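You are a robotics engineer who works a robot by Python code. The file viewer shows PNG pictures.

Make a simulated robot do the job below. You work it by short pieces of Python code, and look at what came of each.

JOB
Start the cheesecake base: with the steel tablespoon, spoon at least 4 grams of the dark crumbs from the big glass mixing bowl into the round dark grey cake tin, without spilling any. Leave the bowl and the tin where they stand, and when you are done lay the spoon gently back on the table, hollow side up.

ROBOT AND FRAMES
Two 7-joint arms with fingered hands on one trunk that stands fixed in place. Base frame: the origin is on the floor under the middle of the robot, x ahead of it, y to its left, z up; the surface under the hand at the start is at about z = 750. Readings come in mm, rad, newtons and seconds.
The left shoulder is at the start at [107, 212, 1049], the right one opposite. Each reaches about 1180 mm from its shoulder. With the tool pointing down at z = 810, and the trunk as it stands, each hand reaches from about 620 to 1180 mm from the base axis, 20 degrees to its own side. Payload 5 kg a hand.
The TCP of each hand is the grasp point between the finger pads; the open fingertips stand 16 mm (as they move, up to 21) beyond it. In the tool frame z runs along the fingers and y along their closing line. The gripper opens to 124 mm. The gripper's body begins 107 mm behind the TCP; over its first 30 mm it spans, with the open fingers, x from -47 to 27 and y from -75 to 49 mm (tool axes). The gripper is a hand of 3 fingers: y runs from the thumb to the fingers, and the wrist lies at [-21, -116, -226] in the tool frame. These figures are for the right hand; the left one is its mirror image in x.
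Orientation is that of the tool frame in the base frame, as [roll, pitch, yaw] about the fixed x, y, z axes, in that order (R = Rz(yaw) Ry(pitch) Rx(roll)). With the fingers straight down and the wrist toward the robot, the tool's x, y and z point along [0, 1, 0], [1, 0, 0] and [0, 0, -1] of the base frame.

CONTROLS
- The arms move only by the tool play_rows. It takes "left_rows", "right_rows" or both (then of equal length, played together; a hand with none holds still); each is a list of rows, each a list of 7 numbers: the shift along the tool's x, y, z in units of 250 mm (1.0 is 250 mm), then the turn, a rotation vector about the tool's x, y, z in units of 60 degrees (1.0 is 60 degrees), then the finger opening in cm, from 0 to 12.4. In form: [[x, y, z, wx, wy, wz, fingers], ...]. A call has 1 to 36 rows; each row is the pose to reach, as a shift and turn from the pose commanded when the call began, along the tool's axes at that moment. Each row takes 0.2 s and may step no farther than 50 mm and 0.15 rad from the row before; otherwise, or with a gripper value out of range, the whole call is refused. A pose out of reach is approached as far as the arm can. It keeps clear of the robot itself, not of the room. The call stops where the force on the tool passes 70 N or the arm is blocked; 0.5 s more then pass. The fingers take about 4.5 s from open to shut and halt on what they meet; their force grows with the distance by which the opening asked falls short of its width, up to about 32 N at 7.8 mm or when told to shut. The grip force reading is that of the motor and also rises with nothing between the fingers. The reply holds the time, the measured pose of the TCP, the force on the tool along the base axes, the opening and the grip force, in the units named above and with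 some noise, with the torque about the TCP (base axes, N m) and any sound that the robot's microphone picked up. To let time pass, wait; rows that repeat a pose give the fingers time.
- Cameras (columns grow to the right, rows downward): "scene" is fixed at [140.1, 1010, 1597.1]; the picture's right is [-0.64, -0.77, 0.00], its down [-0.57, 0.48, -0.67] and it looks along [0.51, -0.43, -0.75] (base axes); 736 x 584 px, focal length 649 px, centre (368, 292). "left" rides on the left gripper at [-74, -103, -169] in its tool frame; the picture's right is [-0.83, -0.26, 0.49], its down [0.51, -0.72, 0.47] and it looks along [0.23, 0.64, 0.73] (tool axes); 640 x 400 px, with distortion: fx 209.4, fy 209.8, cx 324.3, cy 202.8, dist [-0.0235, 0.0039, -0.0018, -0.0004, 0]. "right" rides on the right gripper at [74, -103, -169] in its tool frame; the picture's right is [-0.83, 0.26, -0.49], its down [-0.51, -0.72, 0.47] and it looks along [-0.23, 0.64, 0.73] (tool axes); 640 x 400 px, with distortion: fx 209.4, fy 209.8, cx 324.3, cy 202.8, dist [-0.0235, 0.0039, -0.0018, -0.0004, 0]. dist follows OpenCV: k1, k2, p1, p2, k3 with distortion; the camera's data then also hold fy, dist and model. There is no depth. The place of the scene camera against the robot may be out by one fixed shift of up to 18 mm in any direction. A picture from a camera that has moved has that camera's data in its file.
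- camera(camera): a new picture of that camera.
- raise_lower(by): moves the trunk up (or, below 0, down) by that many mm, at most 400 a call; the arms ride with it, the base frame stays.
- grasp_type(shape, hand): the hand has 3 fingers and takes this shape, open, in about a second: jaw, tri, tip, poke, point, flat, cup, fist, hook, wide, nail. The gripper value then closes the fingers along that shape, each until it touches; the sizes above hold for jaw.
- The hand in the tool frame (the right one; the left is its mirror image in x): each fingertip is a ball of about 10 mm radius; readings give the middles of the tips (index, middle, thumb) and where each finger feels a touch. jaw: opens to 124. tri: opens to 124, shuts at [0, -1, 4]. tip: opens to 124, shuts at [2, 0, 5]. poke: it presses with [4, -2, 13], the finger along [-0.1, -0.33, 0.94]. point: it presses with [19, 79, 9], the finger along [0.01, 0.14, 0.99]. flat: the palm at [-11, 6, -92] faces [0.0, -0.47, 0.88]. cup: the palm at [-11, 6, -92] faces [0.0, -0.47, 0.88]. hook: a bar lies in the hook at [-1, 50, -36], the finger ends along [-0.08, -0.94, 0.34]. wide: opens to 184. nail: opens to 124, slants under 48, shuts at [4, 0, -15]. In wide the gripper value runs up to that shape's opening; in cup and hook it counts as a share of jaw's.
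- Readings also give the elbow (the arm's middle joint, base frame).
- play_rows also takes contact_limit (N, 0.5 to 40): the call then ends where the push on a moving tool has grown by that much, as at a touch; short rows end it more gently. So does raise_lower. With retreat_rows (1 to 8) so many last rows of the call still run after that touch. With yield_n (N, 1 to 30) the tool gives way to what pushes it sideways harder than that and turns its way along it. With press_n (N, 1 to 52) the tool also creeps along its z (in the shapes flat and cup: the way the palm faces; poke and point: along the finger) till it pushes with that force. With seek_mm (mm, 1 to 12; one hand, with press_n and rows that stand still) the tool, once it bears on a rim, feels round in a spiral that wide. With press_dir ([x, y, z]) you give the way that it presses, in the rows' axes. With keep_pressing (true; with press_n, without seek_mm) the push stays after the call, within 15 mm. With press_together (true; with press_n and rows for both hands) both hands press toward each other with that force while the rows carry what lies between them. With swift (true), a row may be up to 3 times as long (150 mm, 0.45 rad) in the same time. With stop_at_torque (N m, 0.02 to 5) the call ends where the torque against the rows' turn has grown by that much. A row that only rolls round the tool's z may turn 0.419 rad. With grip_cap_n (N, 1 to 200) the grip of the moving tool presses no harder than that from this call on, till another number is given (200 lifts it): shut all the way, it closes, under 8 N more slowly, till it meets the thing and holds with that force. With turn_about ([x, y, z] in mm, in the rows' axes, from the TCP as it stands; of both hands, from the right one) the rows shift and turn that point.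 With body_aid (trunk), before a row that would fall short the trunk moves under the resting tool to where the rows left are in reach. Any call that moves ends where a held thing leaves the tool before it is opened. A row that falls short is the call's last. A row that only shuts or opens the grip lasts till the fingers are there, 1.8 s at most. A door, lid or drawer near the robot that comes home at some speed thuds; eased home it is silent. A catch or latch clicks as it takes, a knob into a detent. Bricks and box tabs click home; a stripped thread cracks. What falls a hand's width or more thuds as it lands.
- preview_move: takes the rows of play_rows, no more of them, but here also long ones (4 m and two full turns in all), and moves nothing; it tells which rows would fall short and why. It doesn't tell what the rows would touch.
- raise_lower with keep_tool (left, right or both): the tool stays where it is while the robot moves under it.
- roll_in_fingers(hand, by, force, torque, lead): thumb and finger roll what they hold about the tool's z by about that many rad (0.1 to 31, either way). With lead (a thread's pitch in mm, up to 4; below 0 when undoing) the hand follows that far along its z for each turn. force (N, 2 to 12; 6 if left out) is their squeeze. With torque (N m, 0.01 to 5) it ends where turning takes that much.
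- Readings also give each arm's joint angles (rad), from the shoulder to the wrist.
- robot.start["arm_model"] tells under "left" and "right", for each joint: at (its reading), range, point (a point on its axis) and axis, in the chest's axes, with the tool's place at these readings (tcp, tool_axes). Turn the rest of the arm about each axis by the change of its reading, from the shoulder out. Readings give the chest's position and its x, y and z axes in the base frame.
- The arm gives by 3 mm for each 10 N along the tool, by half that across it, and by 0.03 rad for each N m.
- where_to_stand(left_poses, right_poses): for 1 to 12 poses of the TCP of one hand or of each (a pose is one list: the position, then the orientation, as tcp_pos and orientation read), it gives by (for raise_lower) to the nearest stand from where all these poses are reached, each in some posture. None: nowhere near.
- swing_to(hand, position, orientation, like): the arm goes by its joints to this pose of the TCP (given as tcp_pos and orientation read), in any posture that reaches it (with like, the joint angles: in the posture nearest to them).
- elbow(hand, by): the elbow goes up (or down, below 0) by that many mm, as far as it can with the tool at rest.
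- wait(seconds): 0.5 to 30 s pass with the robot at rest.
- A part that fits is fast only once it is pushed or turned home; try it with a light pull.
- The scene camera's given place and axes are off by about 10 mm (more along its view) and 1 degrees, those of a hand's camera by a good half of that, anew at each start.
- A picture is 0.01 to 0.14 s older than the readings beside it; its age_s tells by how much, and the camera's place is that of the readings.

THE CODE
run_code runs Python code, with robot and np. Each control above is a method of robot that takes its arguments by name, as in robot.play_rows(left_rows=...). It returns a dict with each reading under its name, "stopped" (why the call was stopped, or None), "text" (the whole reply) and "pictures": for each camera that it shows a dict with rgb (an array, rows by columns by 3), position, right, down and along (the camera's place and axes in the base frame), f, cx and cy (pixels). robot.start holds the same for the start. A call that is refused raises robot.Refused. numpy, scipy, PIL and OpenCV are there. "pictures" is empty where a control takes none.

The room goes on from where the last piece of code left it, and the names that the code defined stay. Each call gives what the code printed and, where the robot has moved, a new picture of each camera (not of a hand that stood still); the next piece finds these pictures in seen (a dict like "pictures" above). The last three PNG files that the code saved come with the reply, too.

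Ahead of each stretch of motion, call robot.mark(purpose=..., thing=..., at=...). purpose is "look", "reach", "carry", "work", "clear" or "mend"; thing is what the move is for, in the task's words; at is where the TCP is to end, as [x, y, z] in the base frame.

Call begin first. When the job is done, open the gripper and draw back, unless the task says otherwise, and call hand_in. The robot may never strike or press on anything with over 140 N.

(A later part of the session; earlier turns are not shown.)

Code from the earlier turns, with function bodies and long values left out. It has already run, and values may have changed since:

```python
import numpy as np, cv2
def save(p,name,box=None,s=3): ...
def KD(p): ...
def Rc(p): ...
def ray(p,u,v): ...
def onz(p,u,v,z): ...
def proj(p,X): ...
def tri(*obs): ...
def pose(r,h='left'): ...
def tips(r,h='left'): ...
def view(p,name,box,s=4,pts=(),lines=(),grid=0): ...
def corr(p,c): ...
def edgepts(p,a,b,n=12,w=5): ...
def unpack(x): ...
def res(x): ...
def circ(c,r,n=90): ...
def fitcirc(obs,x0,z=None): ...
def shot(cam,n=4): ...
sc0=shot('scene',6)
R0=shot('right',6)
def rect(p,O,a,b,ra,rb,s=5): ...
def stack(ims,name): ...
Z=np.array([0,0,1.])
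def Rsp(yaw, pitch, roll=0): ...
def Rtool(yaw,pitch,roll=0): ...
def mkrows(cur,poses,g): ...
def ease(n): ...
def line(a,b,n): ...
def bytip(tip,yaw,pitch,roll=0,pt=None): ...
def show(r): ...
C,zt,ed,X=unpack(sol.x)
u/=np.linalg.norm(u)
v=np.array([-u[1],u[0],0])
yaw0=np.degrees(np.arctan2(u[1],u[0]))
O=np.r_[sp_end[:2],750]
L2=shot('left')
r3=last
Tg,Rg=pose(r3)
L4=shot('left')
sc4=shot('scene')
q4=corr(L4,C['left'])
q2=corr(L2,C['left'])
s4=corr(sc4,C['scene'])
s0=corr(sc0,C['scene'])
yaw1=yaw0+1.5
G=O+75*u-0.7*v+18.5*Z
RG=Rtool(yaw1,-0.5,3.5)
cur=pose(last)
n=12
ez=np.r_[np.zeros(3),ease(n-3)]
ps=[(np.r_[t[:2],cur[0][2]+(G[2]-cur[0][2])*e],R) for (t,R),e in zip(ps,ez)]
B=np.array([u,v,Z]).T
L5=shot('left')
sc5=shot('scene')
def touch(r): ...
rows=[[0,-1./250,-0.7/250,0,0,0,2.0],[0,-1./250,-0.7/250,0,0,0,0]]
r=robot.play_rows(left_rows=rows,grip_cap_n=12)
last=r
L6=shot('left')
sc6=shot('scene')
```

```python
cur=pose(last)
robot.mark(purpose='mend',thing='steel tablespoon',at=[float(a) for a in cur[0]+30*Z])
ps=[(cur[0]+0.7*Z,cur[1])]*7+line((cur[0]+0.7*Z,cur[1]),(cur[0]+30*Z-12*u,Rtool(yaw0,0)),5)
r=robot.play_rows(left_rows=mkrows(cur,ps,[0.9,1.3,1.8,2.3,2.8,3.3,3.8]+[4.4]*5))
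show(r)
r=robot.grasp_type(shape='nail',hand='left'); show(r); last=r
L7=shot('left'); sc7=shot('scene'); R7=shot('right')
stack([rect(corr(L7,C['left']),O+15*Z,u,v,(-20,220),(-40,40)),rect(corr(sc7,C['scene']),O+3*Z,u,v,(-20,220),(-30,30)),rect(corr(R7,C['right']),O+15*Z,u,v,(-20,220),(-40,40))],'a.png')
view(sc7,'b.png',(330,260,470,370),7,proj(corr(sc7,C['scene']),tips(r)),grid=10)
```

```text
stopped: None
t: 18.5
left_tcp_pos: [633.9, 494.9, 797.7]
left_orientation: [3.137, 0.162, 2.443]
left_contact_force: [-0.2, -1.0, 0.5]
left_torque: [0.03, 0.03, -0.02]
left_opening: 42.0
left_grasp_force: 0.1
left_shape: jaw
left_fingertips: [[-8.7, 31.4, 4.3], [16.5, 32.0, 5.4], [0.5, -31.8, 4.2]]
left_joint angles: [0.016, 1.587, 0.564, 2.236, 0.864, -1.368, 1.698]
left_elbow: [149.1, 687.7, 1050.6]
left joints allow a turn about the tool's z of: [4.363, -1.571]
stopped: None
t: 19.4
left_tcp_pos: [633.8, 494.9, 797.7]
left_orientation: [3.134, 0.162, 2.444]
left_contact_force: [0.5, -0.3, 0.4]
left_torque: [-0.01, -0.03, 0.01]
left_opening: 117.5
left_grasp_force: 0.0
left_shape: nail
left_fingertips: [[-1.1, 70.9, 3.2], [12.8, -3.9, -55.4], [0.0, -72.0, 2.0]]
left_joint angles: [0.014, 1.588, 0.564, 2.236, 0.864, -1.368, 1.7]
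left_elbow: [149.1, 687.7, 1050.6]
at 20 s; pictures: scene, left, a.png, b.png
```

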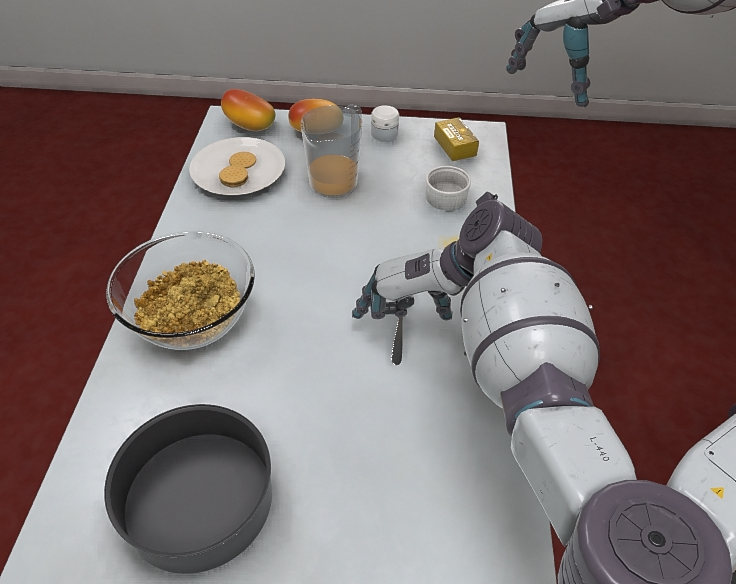

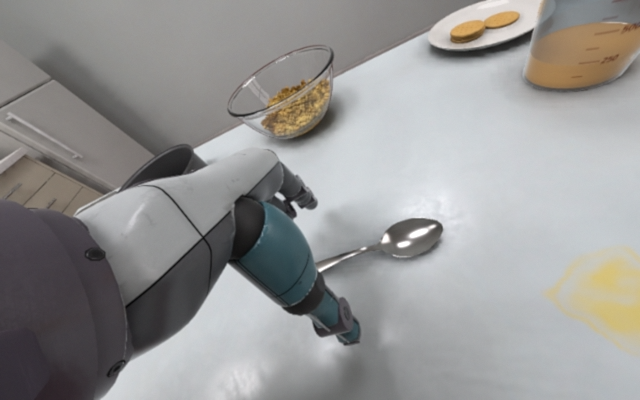

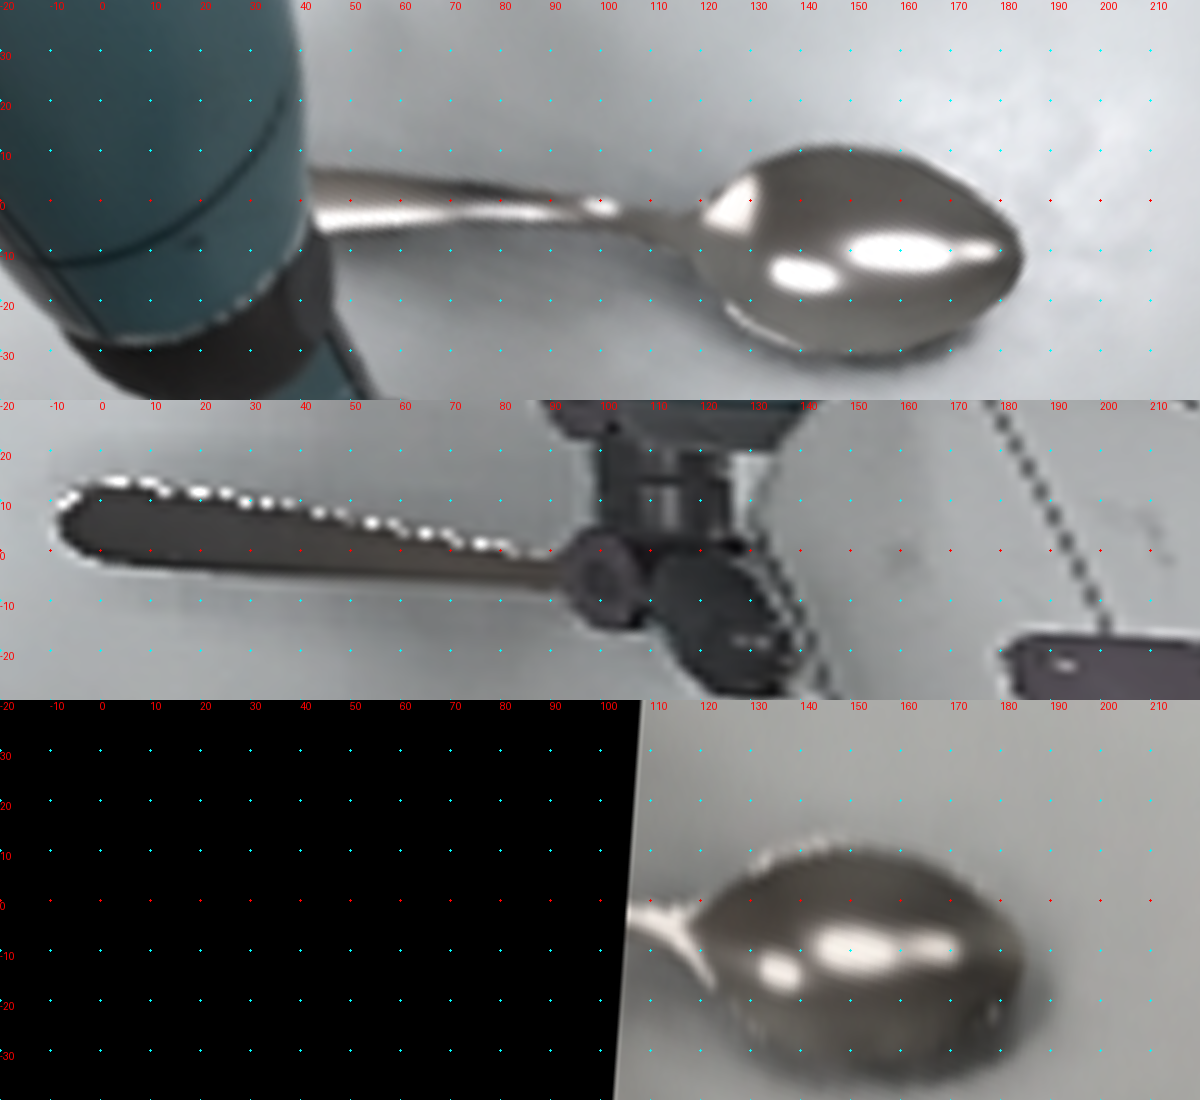

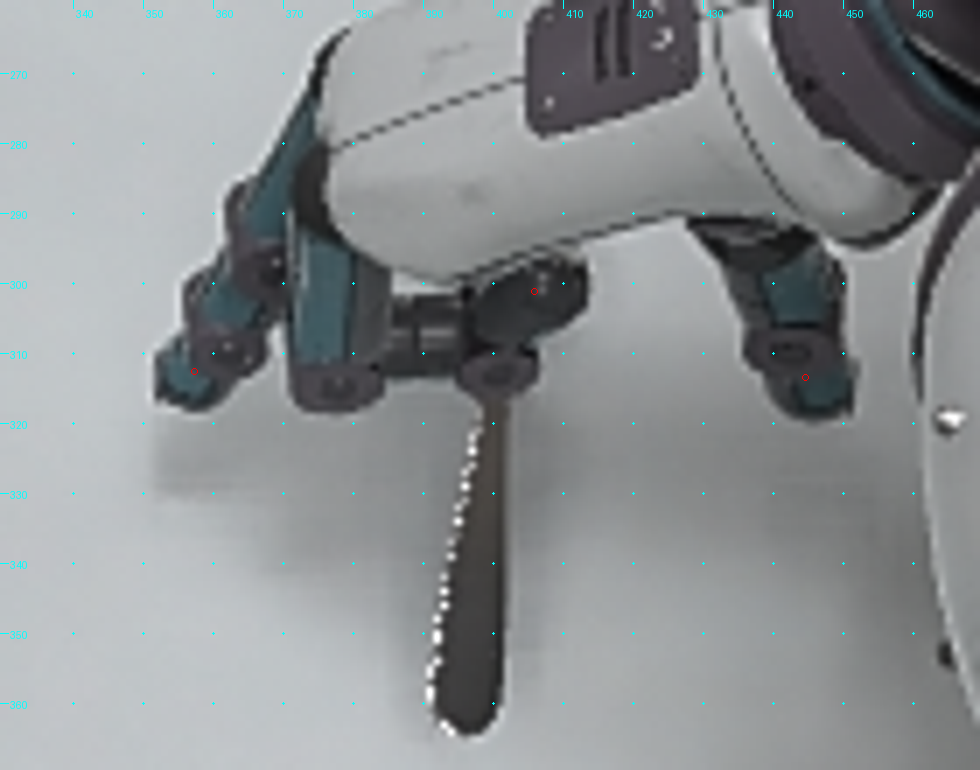

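```python
O_old,u_old,v_old=O.copy(),u.copy(),v.copy()
e=O-9*u+7.3*v; tp=O+185*u-11.3*v
u=(tp-e)/np.linalg.norm(tp-e); v=np.array([-u[1],u[0],0]); O=e; yaw2=np.degrees(np.arctan2(u[1],u[0])); B=np.array([u,v,Z]).T; print(yaw2)
cur=pose(last); G=O+68*u+42*Z
robot.mark(purpose='mend',thing='steel tablespoon',at=[float(a) for a in G])
n=16
r=robot.play_rows(left_rows=mkrows(cur,line(cur,(G,Rtool(yaw2,0)),n),2.2))
show(r); last=r
print((tips(r)-O)@B,(pose(r)[0]-O)@B)
L8=shot('left',6); sc8=shot('scene',6)
view(sc8,'b.png',(355,270,445,340),12,proj(corr(sc8,C['scene']),tips(r)),grid=10)
view(L8,'c.png',(260,170,400,320),7,proj(corr(L8,C['left']),tips(r)),grid=10)
```

```text
-45.56784737565445
stopped: None
t: 23.2
left_tcp_pos: [632.3, 502.7, 794.1]
left_orientation: [-3.139, 0.16, 2.345]
left_contact_force: [-0.1, -0.6, 0.7]
left_torque: [0.01, -0.01, 0.0]
left_opening: 22.4
left_grasp_force: 0.0
left_shape: nail
left_fingertips: [[-4.5, 21.0, -15.4], [12.0, -3.5, -56.9], [-2.8, -21.9, -16.1]]
left_joint angles: [0.028, 1.531, 0.571, 2.217, 0.874, -1.314, 1.545]
left_elbow: [133.5, 691.9, 1028.6]
left joints allow a turn about the tool's z of: [4.189, -2.269]
[[ 68.457  22.9    59.966]
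 [ 45.515  -1.463  98.37 ]
 [ 66.594 -19.996  60.496]] [66.432  1.863 44.1  ]
at 23 s; pictures: scene, left, b.png, c.png
```

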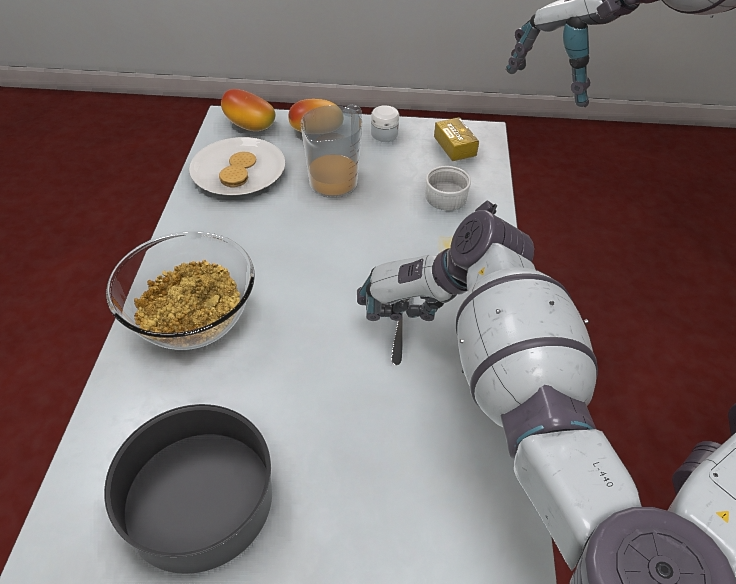

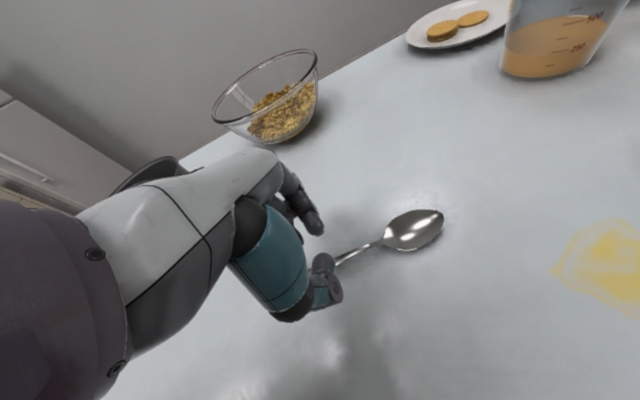

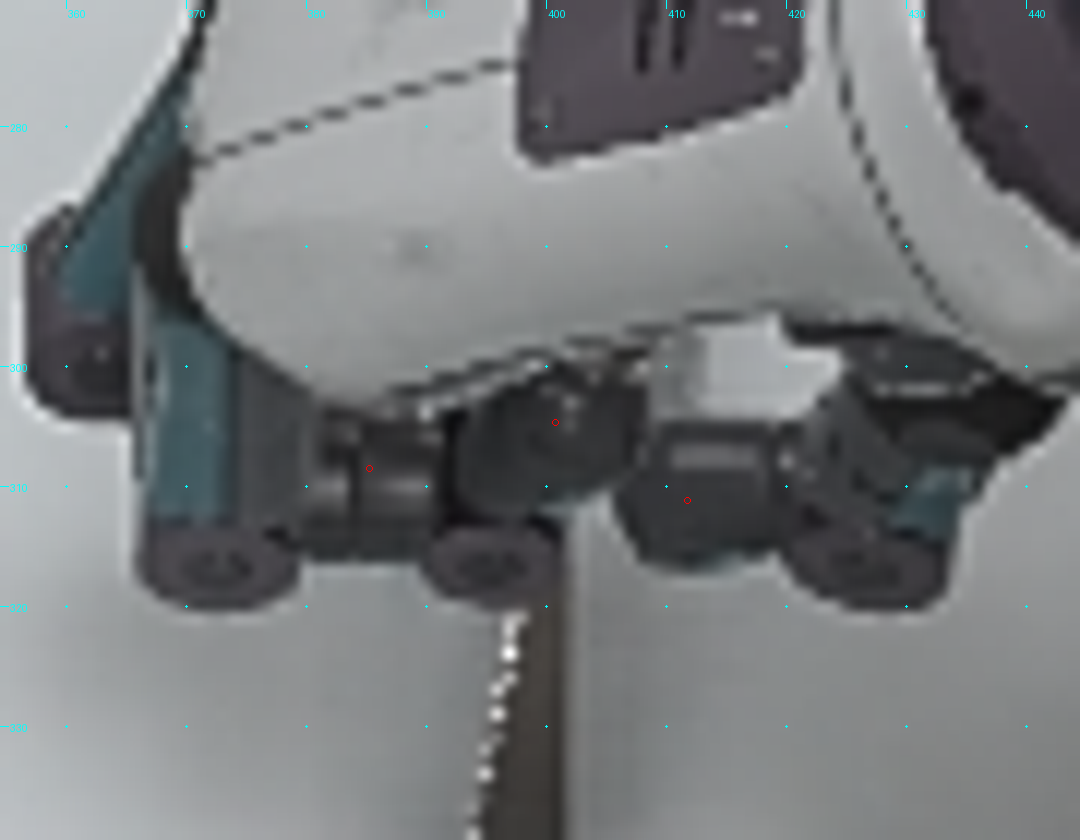

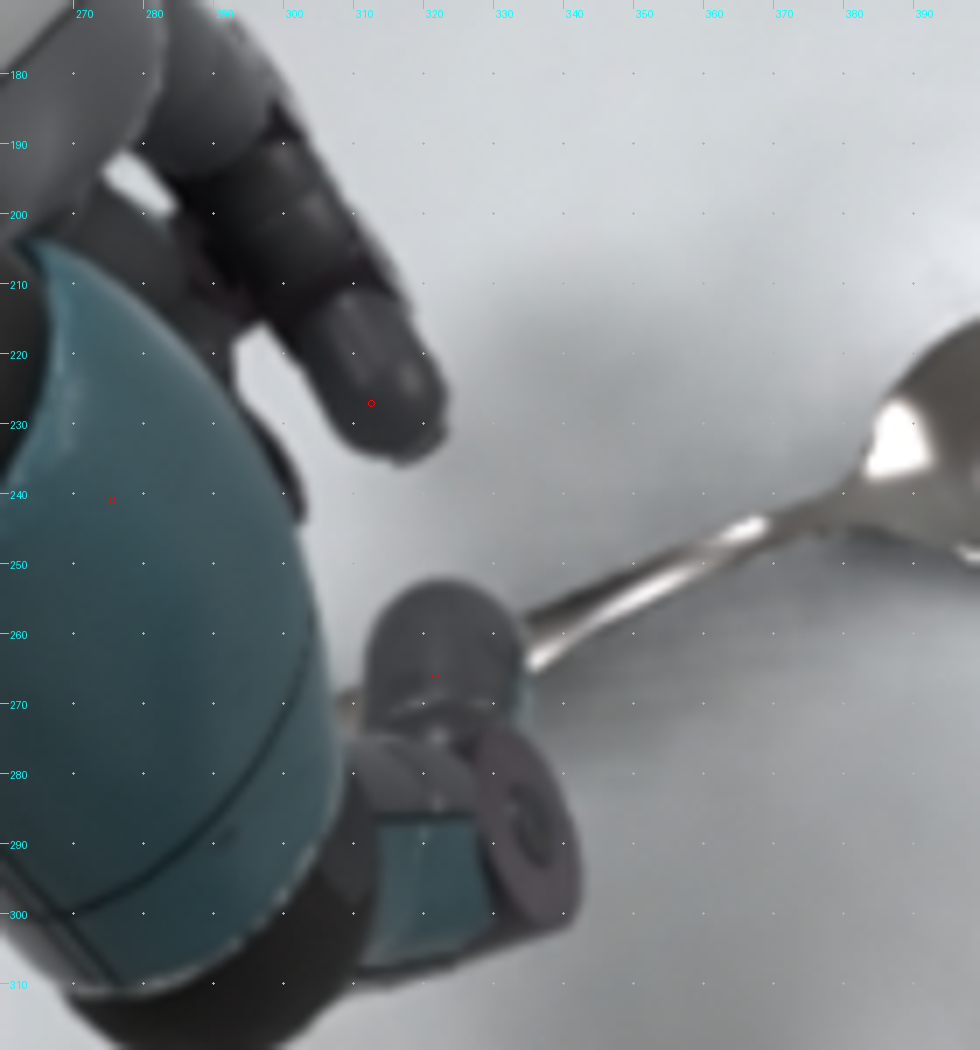

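```python
GP=-12.
RG=Rtool(yaw2,0); G=O+48*u+15.7*Z-RG@np.array([-3.6,-.4,-15.5])
robot.mark(purpose='reach',thing='steel tablespoon',at=[float(a) for a in G])
cur=pose(last)
r=robot.play_rows(left_rows=mkrows(cur,line(cur,(G,RG),8),2.2),contact_limit=3)
show(r); last=r; touch(r)
print((tips(r)-O)@B,(pose(r)[0]-O)@B,(G-O)@B)
L9=shot('left'); sc9=shot('scene')
view(sc9,'b.png',(355,300,445,370),12,proj(corr(sc9,C['scene']),tips(r)),grid=10)
view(L9,'c.png',(260,170,400,320),7,proj(corr(L9,C['left']),tips(r)),grid=10)
```

```text
stopped: None
t: 25.7
left_tcp_pos: [618.8, 515.1, 748.6]
left_orientation: [-3.142, 0.202, 2.343]
left_contact_force: [0.1, 0.1, -0.1]
left_torque: [0.02, -0.03, 0.0]
left_opening: 22.4
left_grasp_force: 0.2
left_shape: nail
left_fingertips: [[-4.5, 21.0, -15.4], [12.0, -3.5, -56.9], [-2.8, -21.9, -16.1]]
left_joint angles: [0.0, 1.414, 0.539, 2.22, 0.777, -1.246, 1.513]
left_elbow: [96.8, 686.8, 984.7]
left joints allow a turn about the tool's z of: [4.189, -2.443]
touch-tip: [None, None, None]
[[ 49.513  21.893  14.598]
 [ 24.944  -2.544  51.934]
 [ 47.57  -21.001  14.926]] [48.127  0.903 -1.4  ] [47.701  0.4   -0.21 ]
at 26 s; pictures: scene, left, b.png, c.png
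```

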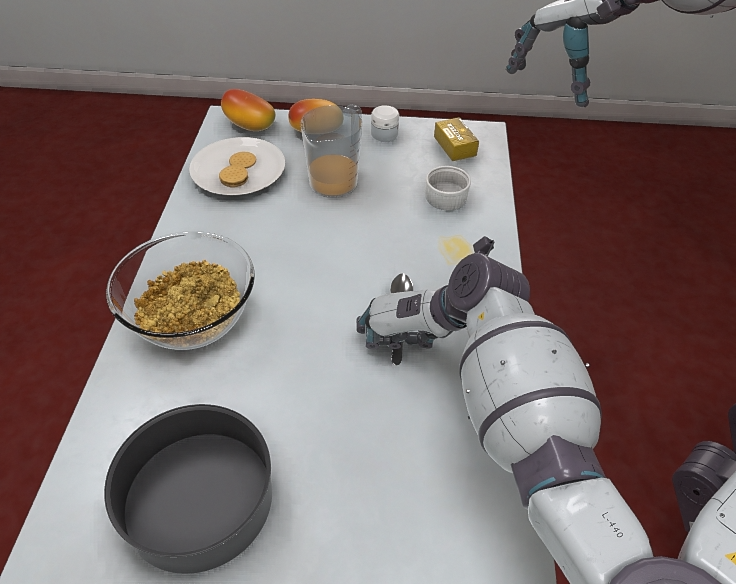

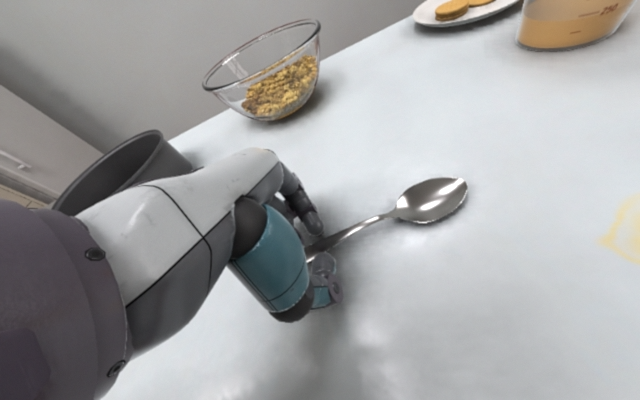

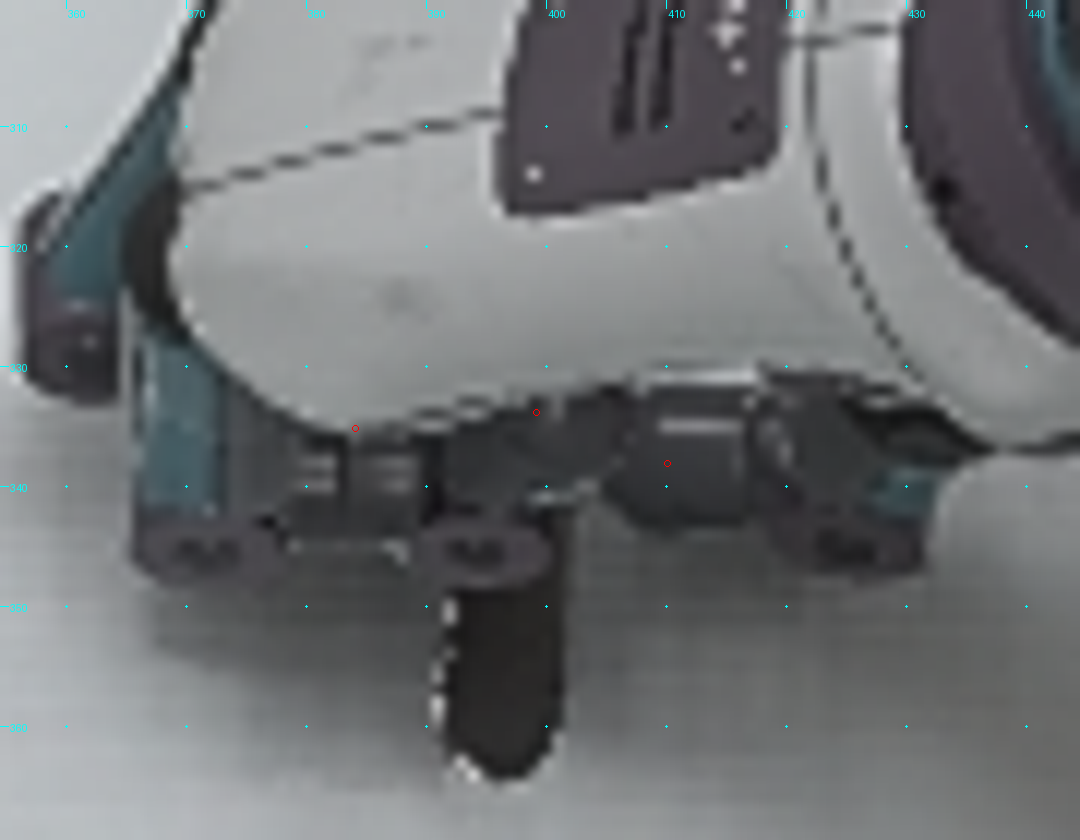

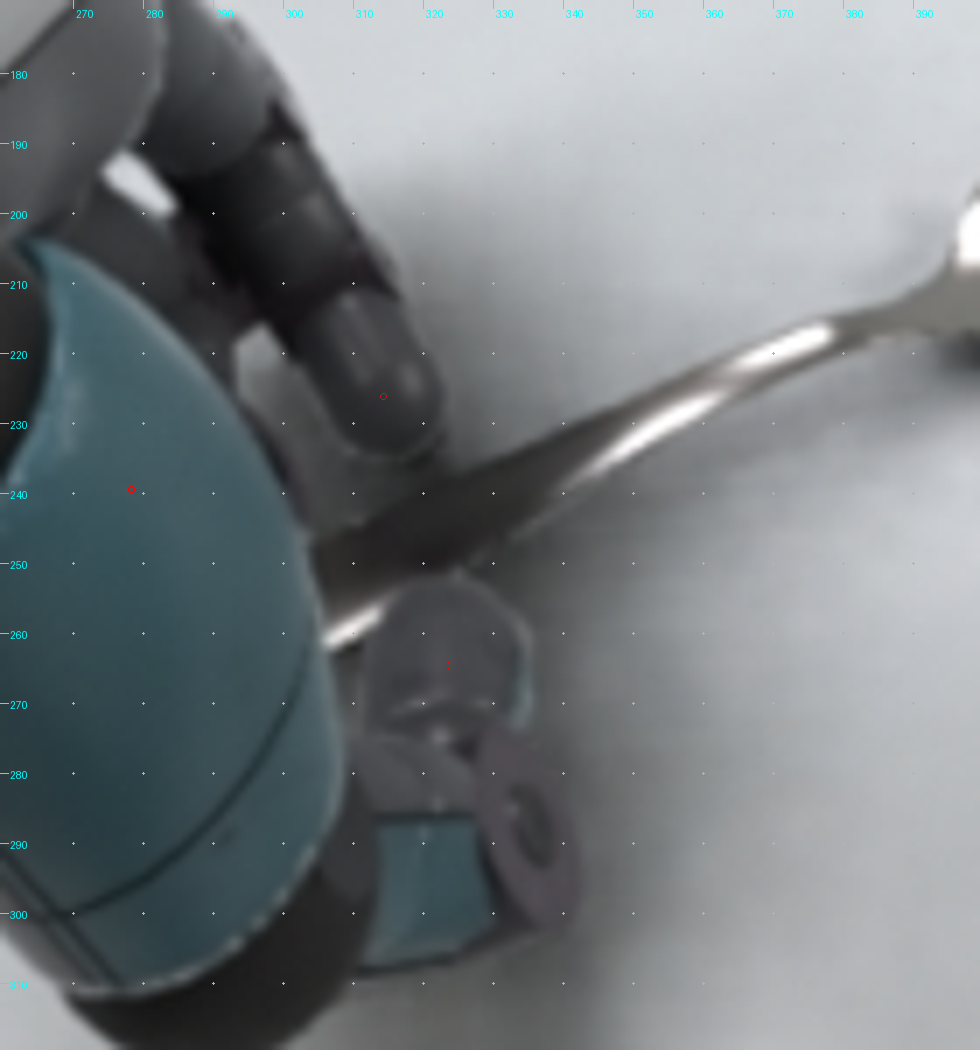

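```python
r=robot.play_rows(left_rows=[[0,0,0,0,0,0,0]]*2,grip_cap_n=6)
show(r); last=r; touch(r)
print((tips(r)-O)@B,(pose(r)[0]-O)@B)
L10=shot('left'); sc10=shot('scene')
view(sc10,'b.png',(355,265,445,370),9,proj(corr(sc10,C['scene']),tips(r)),grid=10)
view(L10,'c.png',(280,160,480,310),6,proj(corr(L10,C['left']),tips(r)),grid=10)
```

```text
stopped: None
t: 27.4
left_tcp_pos: [617.9, 514.8, 750.8]
left_orientation: [-3.142, 0.202, 2.343]
left_contact_force: [0.1, -0.4, 3.8]
left_mean force: [-0.36, 0.0, 0.84]
left_torque: [-0.05, -0.01, 0.0]
left_opening: 7.2
left_grasp_force: 4.9
left_shape: nail
left_fingertips: [[-6.3, 11.3, -14.8], [13.3, -5.5, -65.8], [-2.9, -15.8, -16.6]]
left_touch: [[-4.6, 3.7, -12.1], -, [-2.2, -9.4, -9.1]]
left_joint angles: [0.002, 1.414, 0.541, 2.222, 0.778, -1.25, 1.513]
left_elbow: [96.8, 686.8, 984.7]
left joints allow a turn about the tool's z of: [4.189, -2.443]
touch-tip: [[1.7, -7.6, 2.7], None, [0.7, 6.4, 7.5]]
[[ 50.95   11.334  16.568]
 [ 21.462  -5.39   62.592]
 [ 47.171 -15.754  17.638]] [47.711  0.051  0.8  ]
at 27 s; pictures: scene, left, b.png, c.png
```

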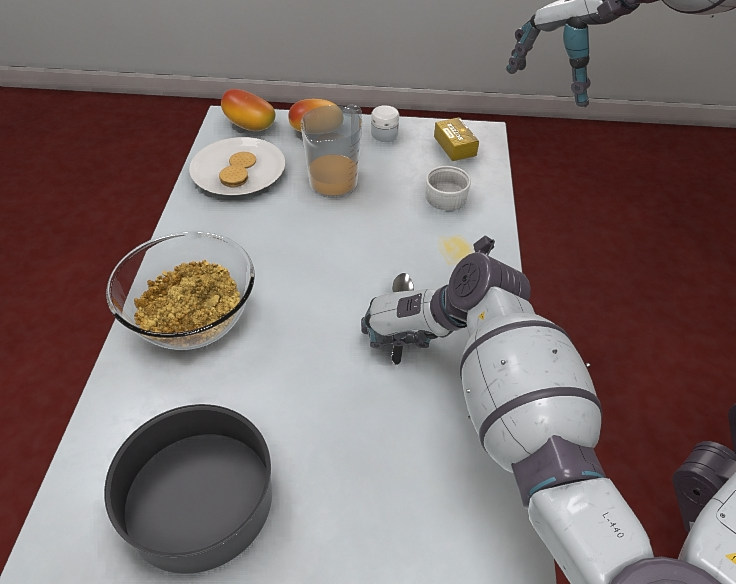

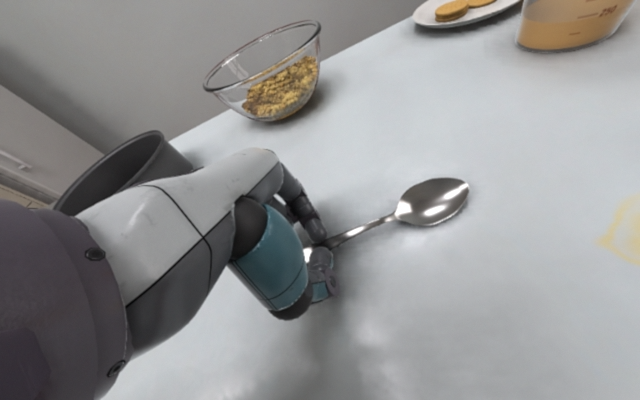

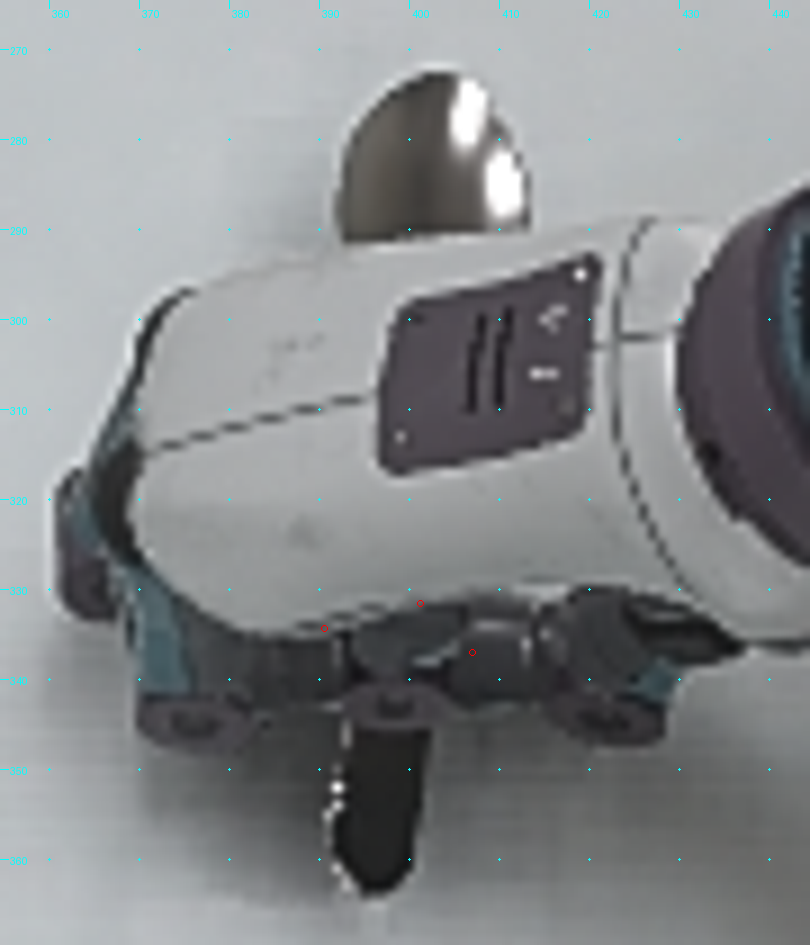

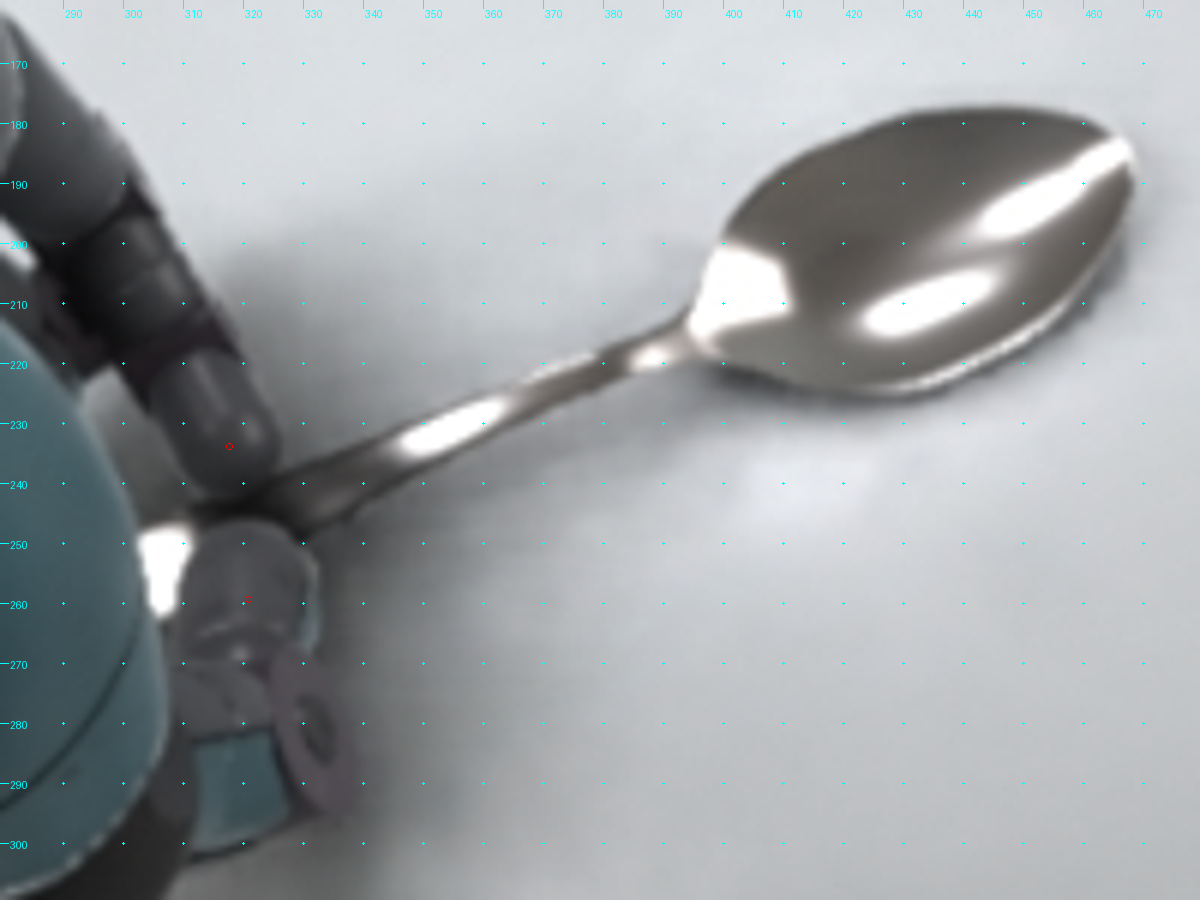

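```python
r10=last; cur=pose(last)
robot.mark(purpose='carry',thing='steel tablespoon',at=[float(a) for a in cur[0]+12*Z])
r=robot.play_rows(left_rows=mkrows(cur,line(cur,(cur[0]+12*Z,cur[1]),5),0))
show(r); last=r; touch(r)
print((tips(r)-O)@B,(pose(r)[0]-O)@B)
L11=shot('left'); sc11=shot('scene')
view(sc11,'b.png',(355,265,445,370),9,proj(corr(sc11,C['scene']),tips(r)),grid=10)
view(L11,'c.png',(280,160,480,310),6,proj(corr(L11,C['left']),tips(r)),grid=10)
```

```text
stopped: None
t: 28.9
left_tcp_pos: [618.7, 514.8, 760.8]
left_orientation: [-3.142, 0.202, 2.343]
left_contact_force: [0.0, -0.3, -1.2]
left_torque: [-0.01, 0.01, 0.0]
left_opening: 6.0
left_grasp_force: 5.9
left_shape: nail
left_fingertips: [[-6.3, 11.3, -14.8], [13.3, -3.3, -68.3], [-2.0, -15.7, -17.4]]
left_touch: [[-3.3, 4.2, -11.8], -, [0.7, -8.5, -6.6]]
left_joint angles: [0.014, 1.415, 0.557, 2.225, 0.798, -1.271, 1.501]
left_elbow: [94.2, 686.4, 986.2]
left joints allow a turn about the tool's z of: [4.189, -2.443]
touch-tip: [[3.0, -7.1, 3.0], None, [2.7, 7.2, 10.8]]
[[ 51.51   11.905  26.568]
 [ 21.528  -2.618  75.042]
 [ 46.689 -15.08   28.241]] [48.271  0.622 10.8  ]
at 29 s; pictures: scene, left, b.png, c.png
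```

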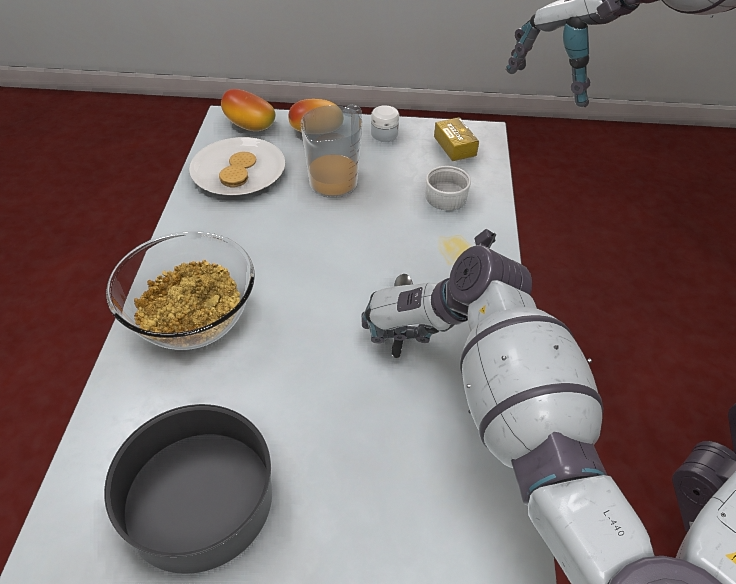

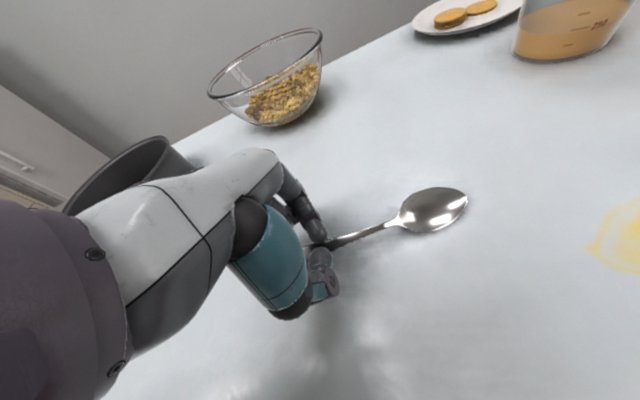

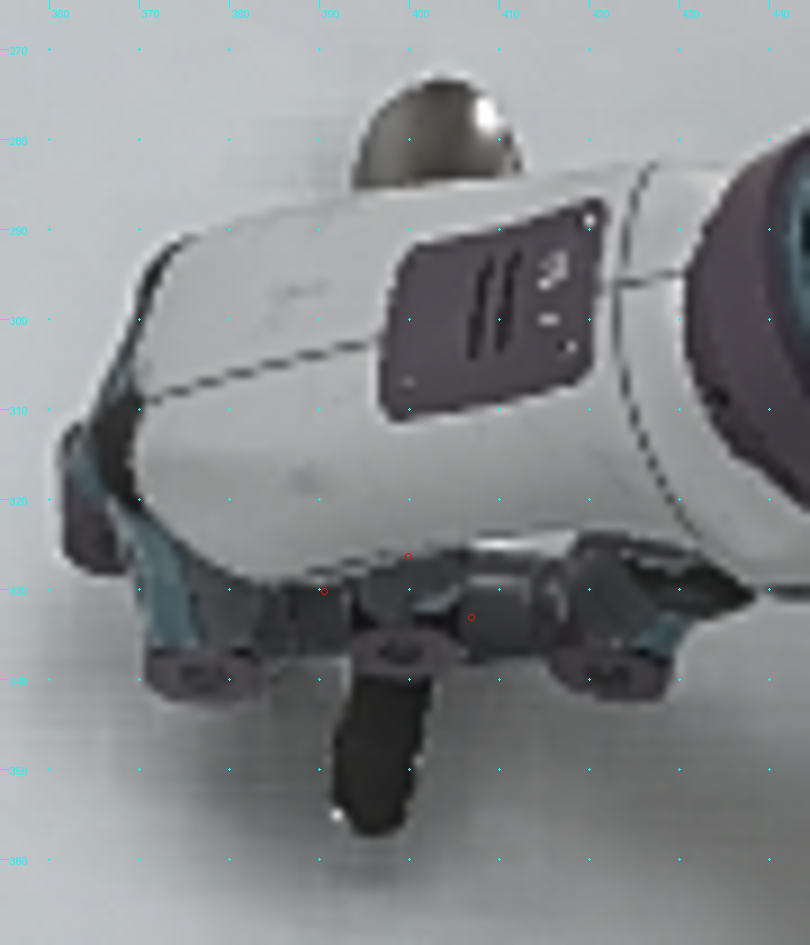

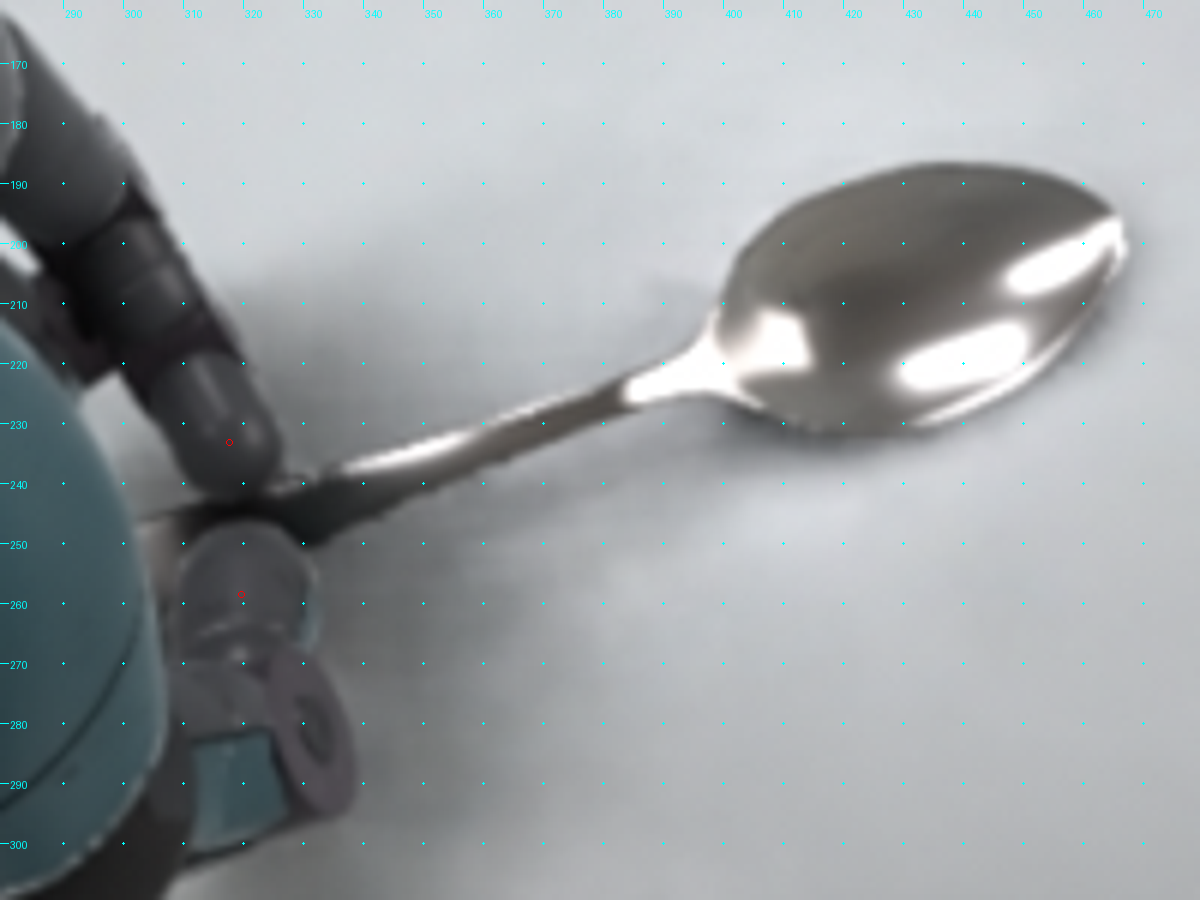

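```python
r=robot.wait(seconds=2)
show(r); last=r; touch(r)
L12=shot('left'); sc12=shot('scene')
view(L12,'c.png',(280,160,480,310),6,proj(corr(L12,C['left']),tips(r)),grid=10)
```

```text
stopped: None
t: 30.9
left_tcp_pos: [618.6, 514.9, 760.7]
left_orientation: [-3.142, 0.202, 2.343]
left_contact_force: [0.9, 1.2, -0.1]
left_mean force: [0.09, 0.24, -0.22]
left_torque: [0.01, -0.01, 0.0]
left_opening: 5.6
left_grasp_force: 5.8
left_shape: nail
left_fingertips: [[-6.3, 11.3, -14.8], [12.7, -3.0, -71.2], [-2.0, -15.7, -17.4]]
left_touch: [[-3.6, 3.7, -12.5], -, [0.3, -8.5, -6.7]]
left_joint angles: [0.014, 1.414, 0.557, 2.225, 0.798, -1.269, 1.501]
left_elbow: [94.2, 686.4, 986.2]
touch-tip: [[2.7, -7.6, 2.3], None, [2.3, 7.2, 10.7]]
at 31 s; pictures: scene, c.png
```

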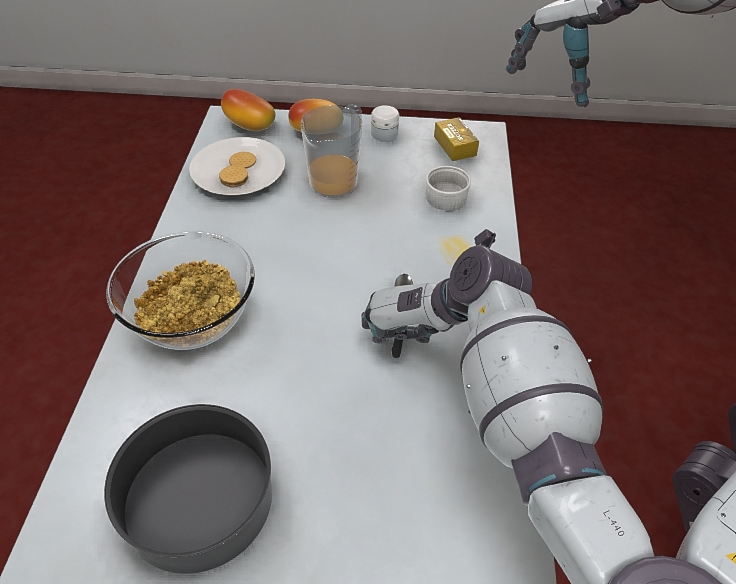

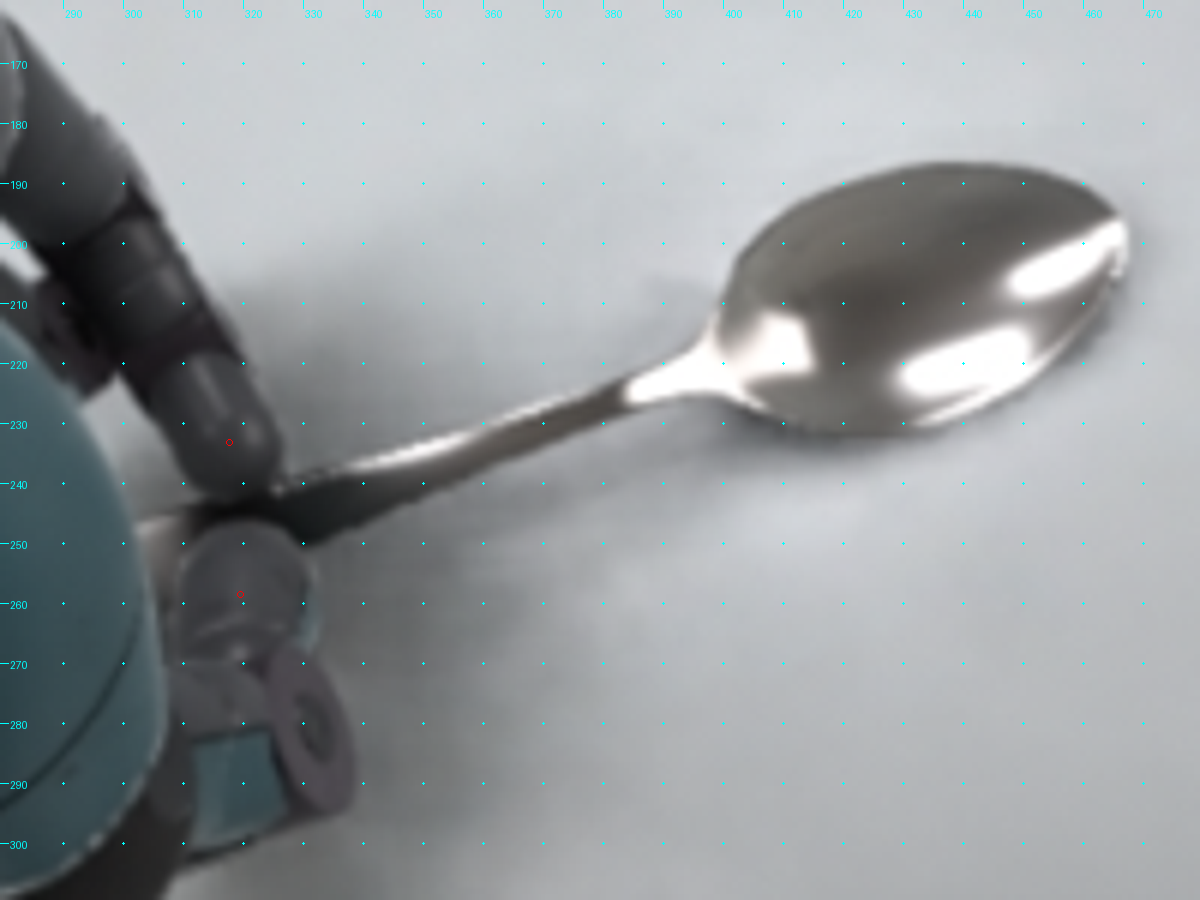

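```python
robot.mark(purpose='reach',thing='steel tablespoon',at=[float(a) for a in pose(last)[0]])
r=robot.play_rows(left_rows=[[0,0,0,0,0,0,0]]*4,grip_cap_n=14)
show(r); last=r; touch(r)
L13=shot('left'); sc13=shot('scene')
view(L13,'c.png',(280,160,480,310),6,proj(corr(L13,C['left']),tips(r)),grid=10)
```

```text
stopped: None
t: 32.2
left_tcp_pos: [618.6, 514.9, 760.7]
left_orientation: [-3.142, 0.202, 2.343]
left_contact_force: [-0.8, -0.3, 0.2]
left_mean force: [0.03, 0.09, -0.12]
left_torque: [-0.01, 0.0, 0.0]
left_opening: 0.0
left_grasp_force: 14.5
left_shape: nail
left_fingertips: [[-6.4, 6.8, -14.0], [12.7, -3.0, -71.2], [-3.1, -9.4, -17.8]]
left_touch: [[-4.7, -0.2, -14.8], -, [-4.5, -3.0, -14.8]]
left_joint angles: [0.014, 1.414, 0.557, 2.225, 0.798, -1.269, 1.501]
left_elbow: [94.2, 686.4, 986.2]
left joints allow a turn about the tool's z of: [4.189, -2.443]
touch-tip: [[1.7, -7.0, -0.8], None, [-1.4, 6.4, 3.0]]
at 32 s; pictures: scene, left, c.png
```

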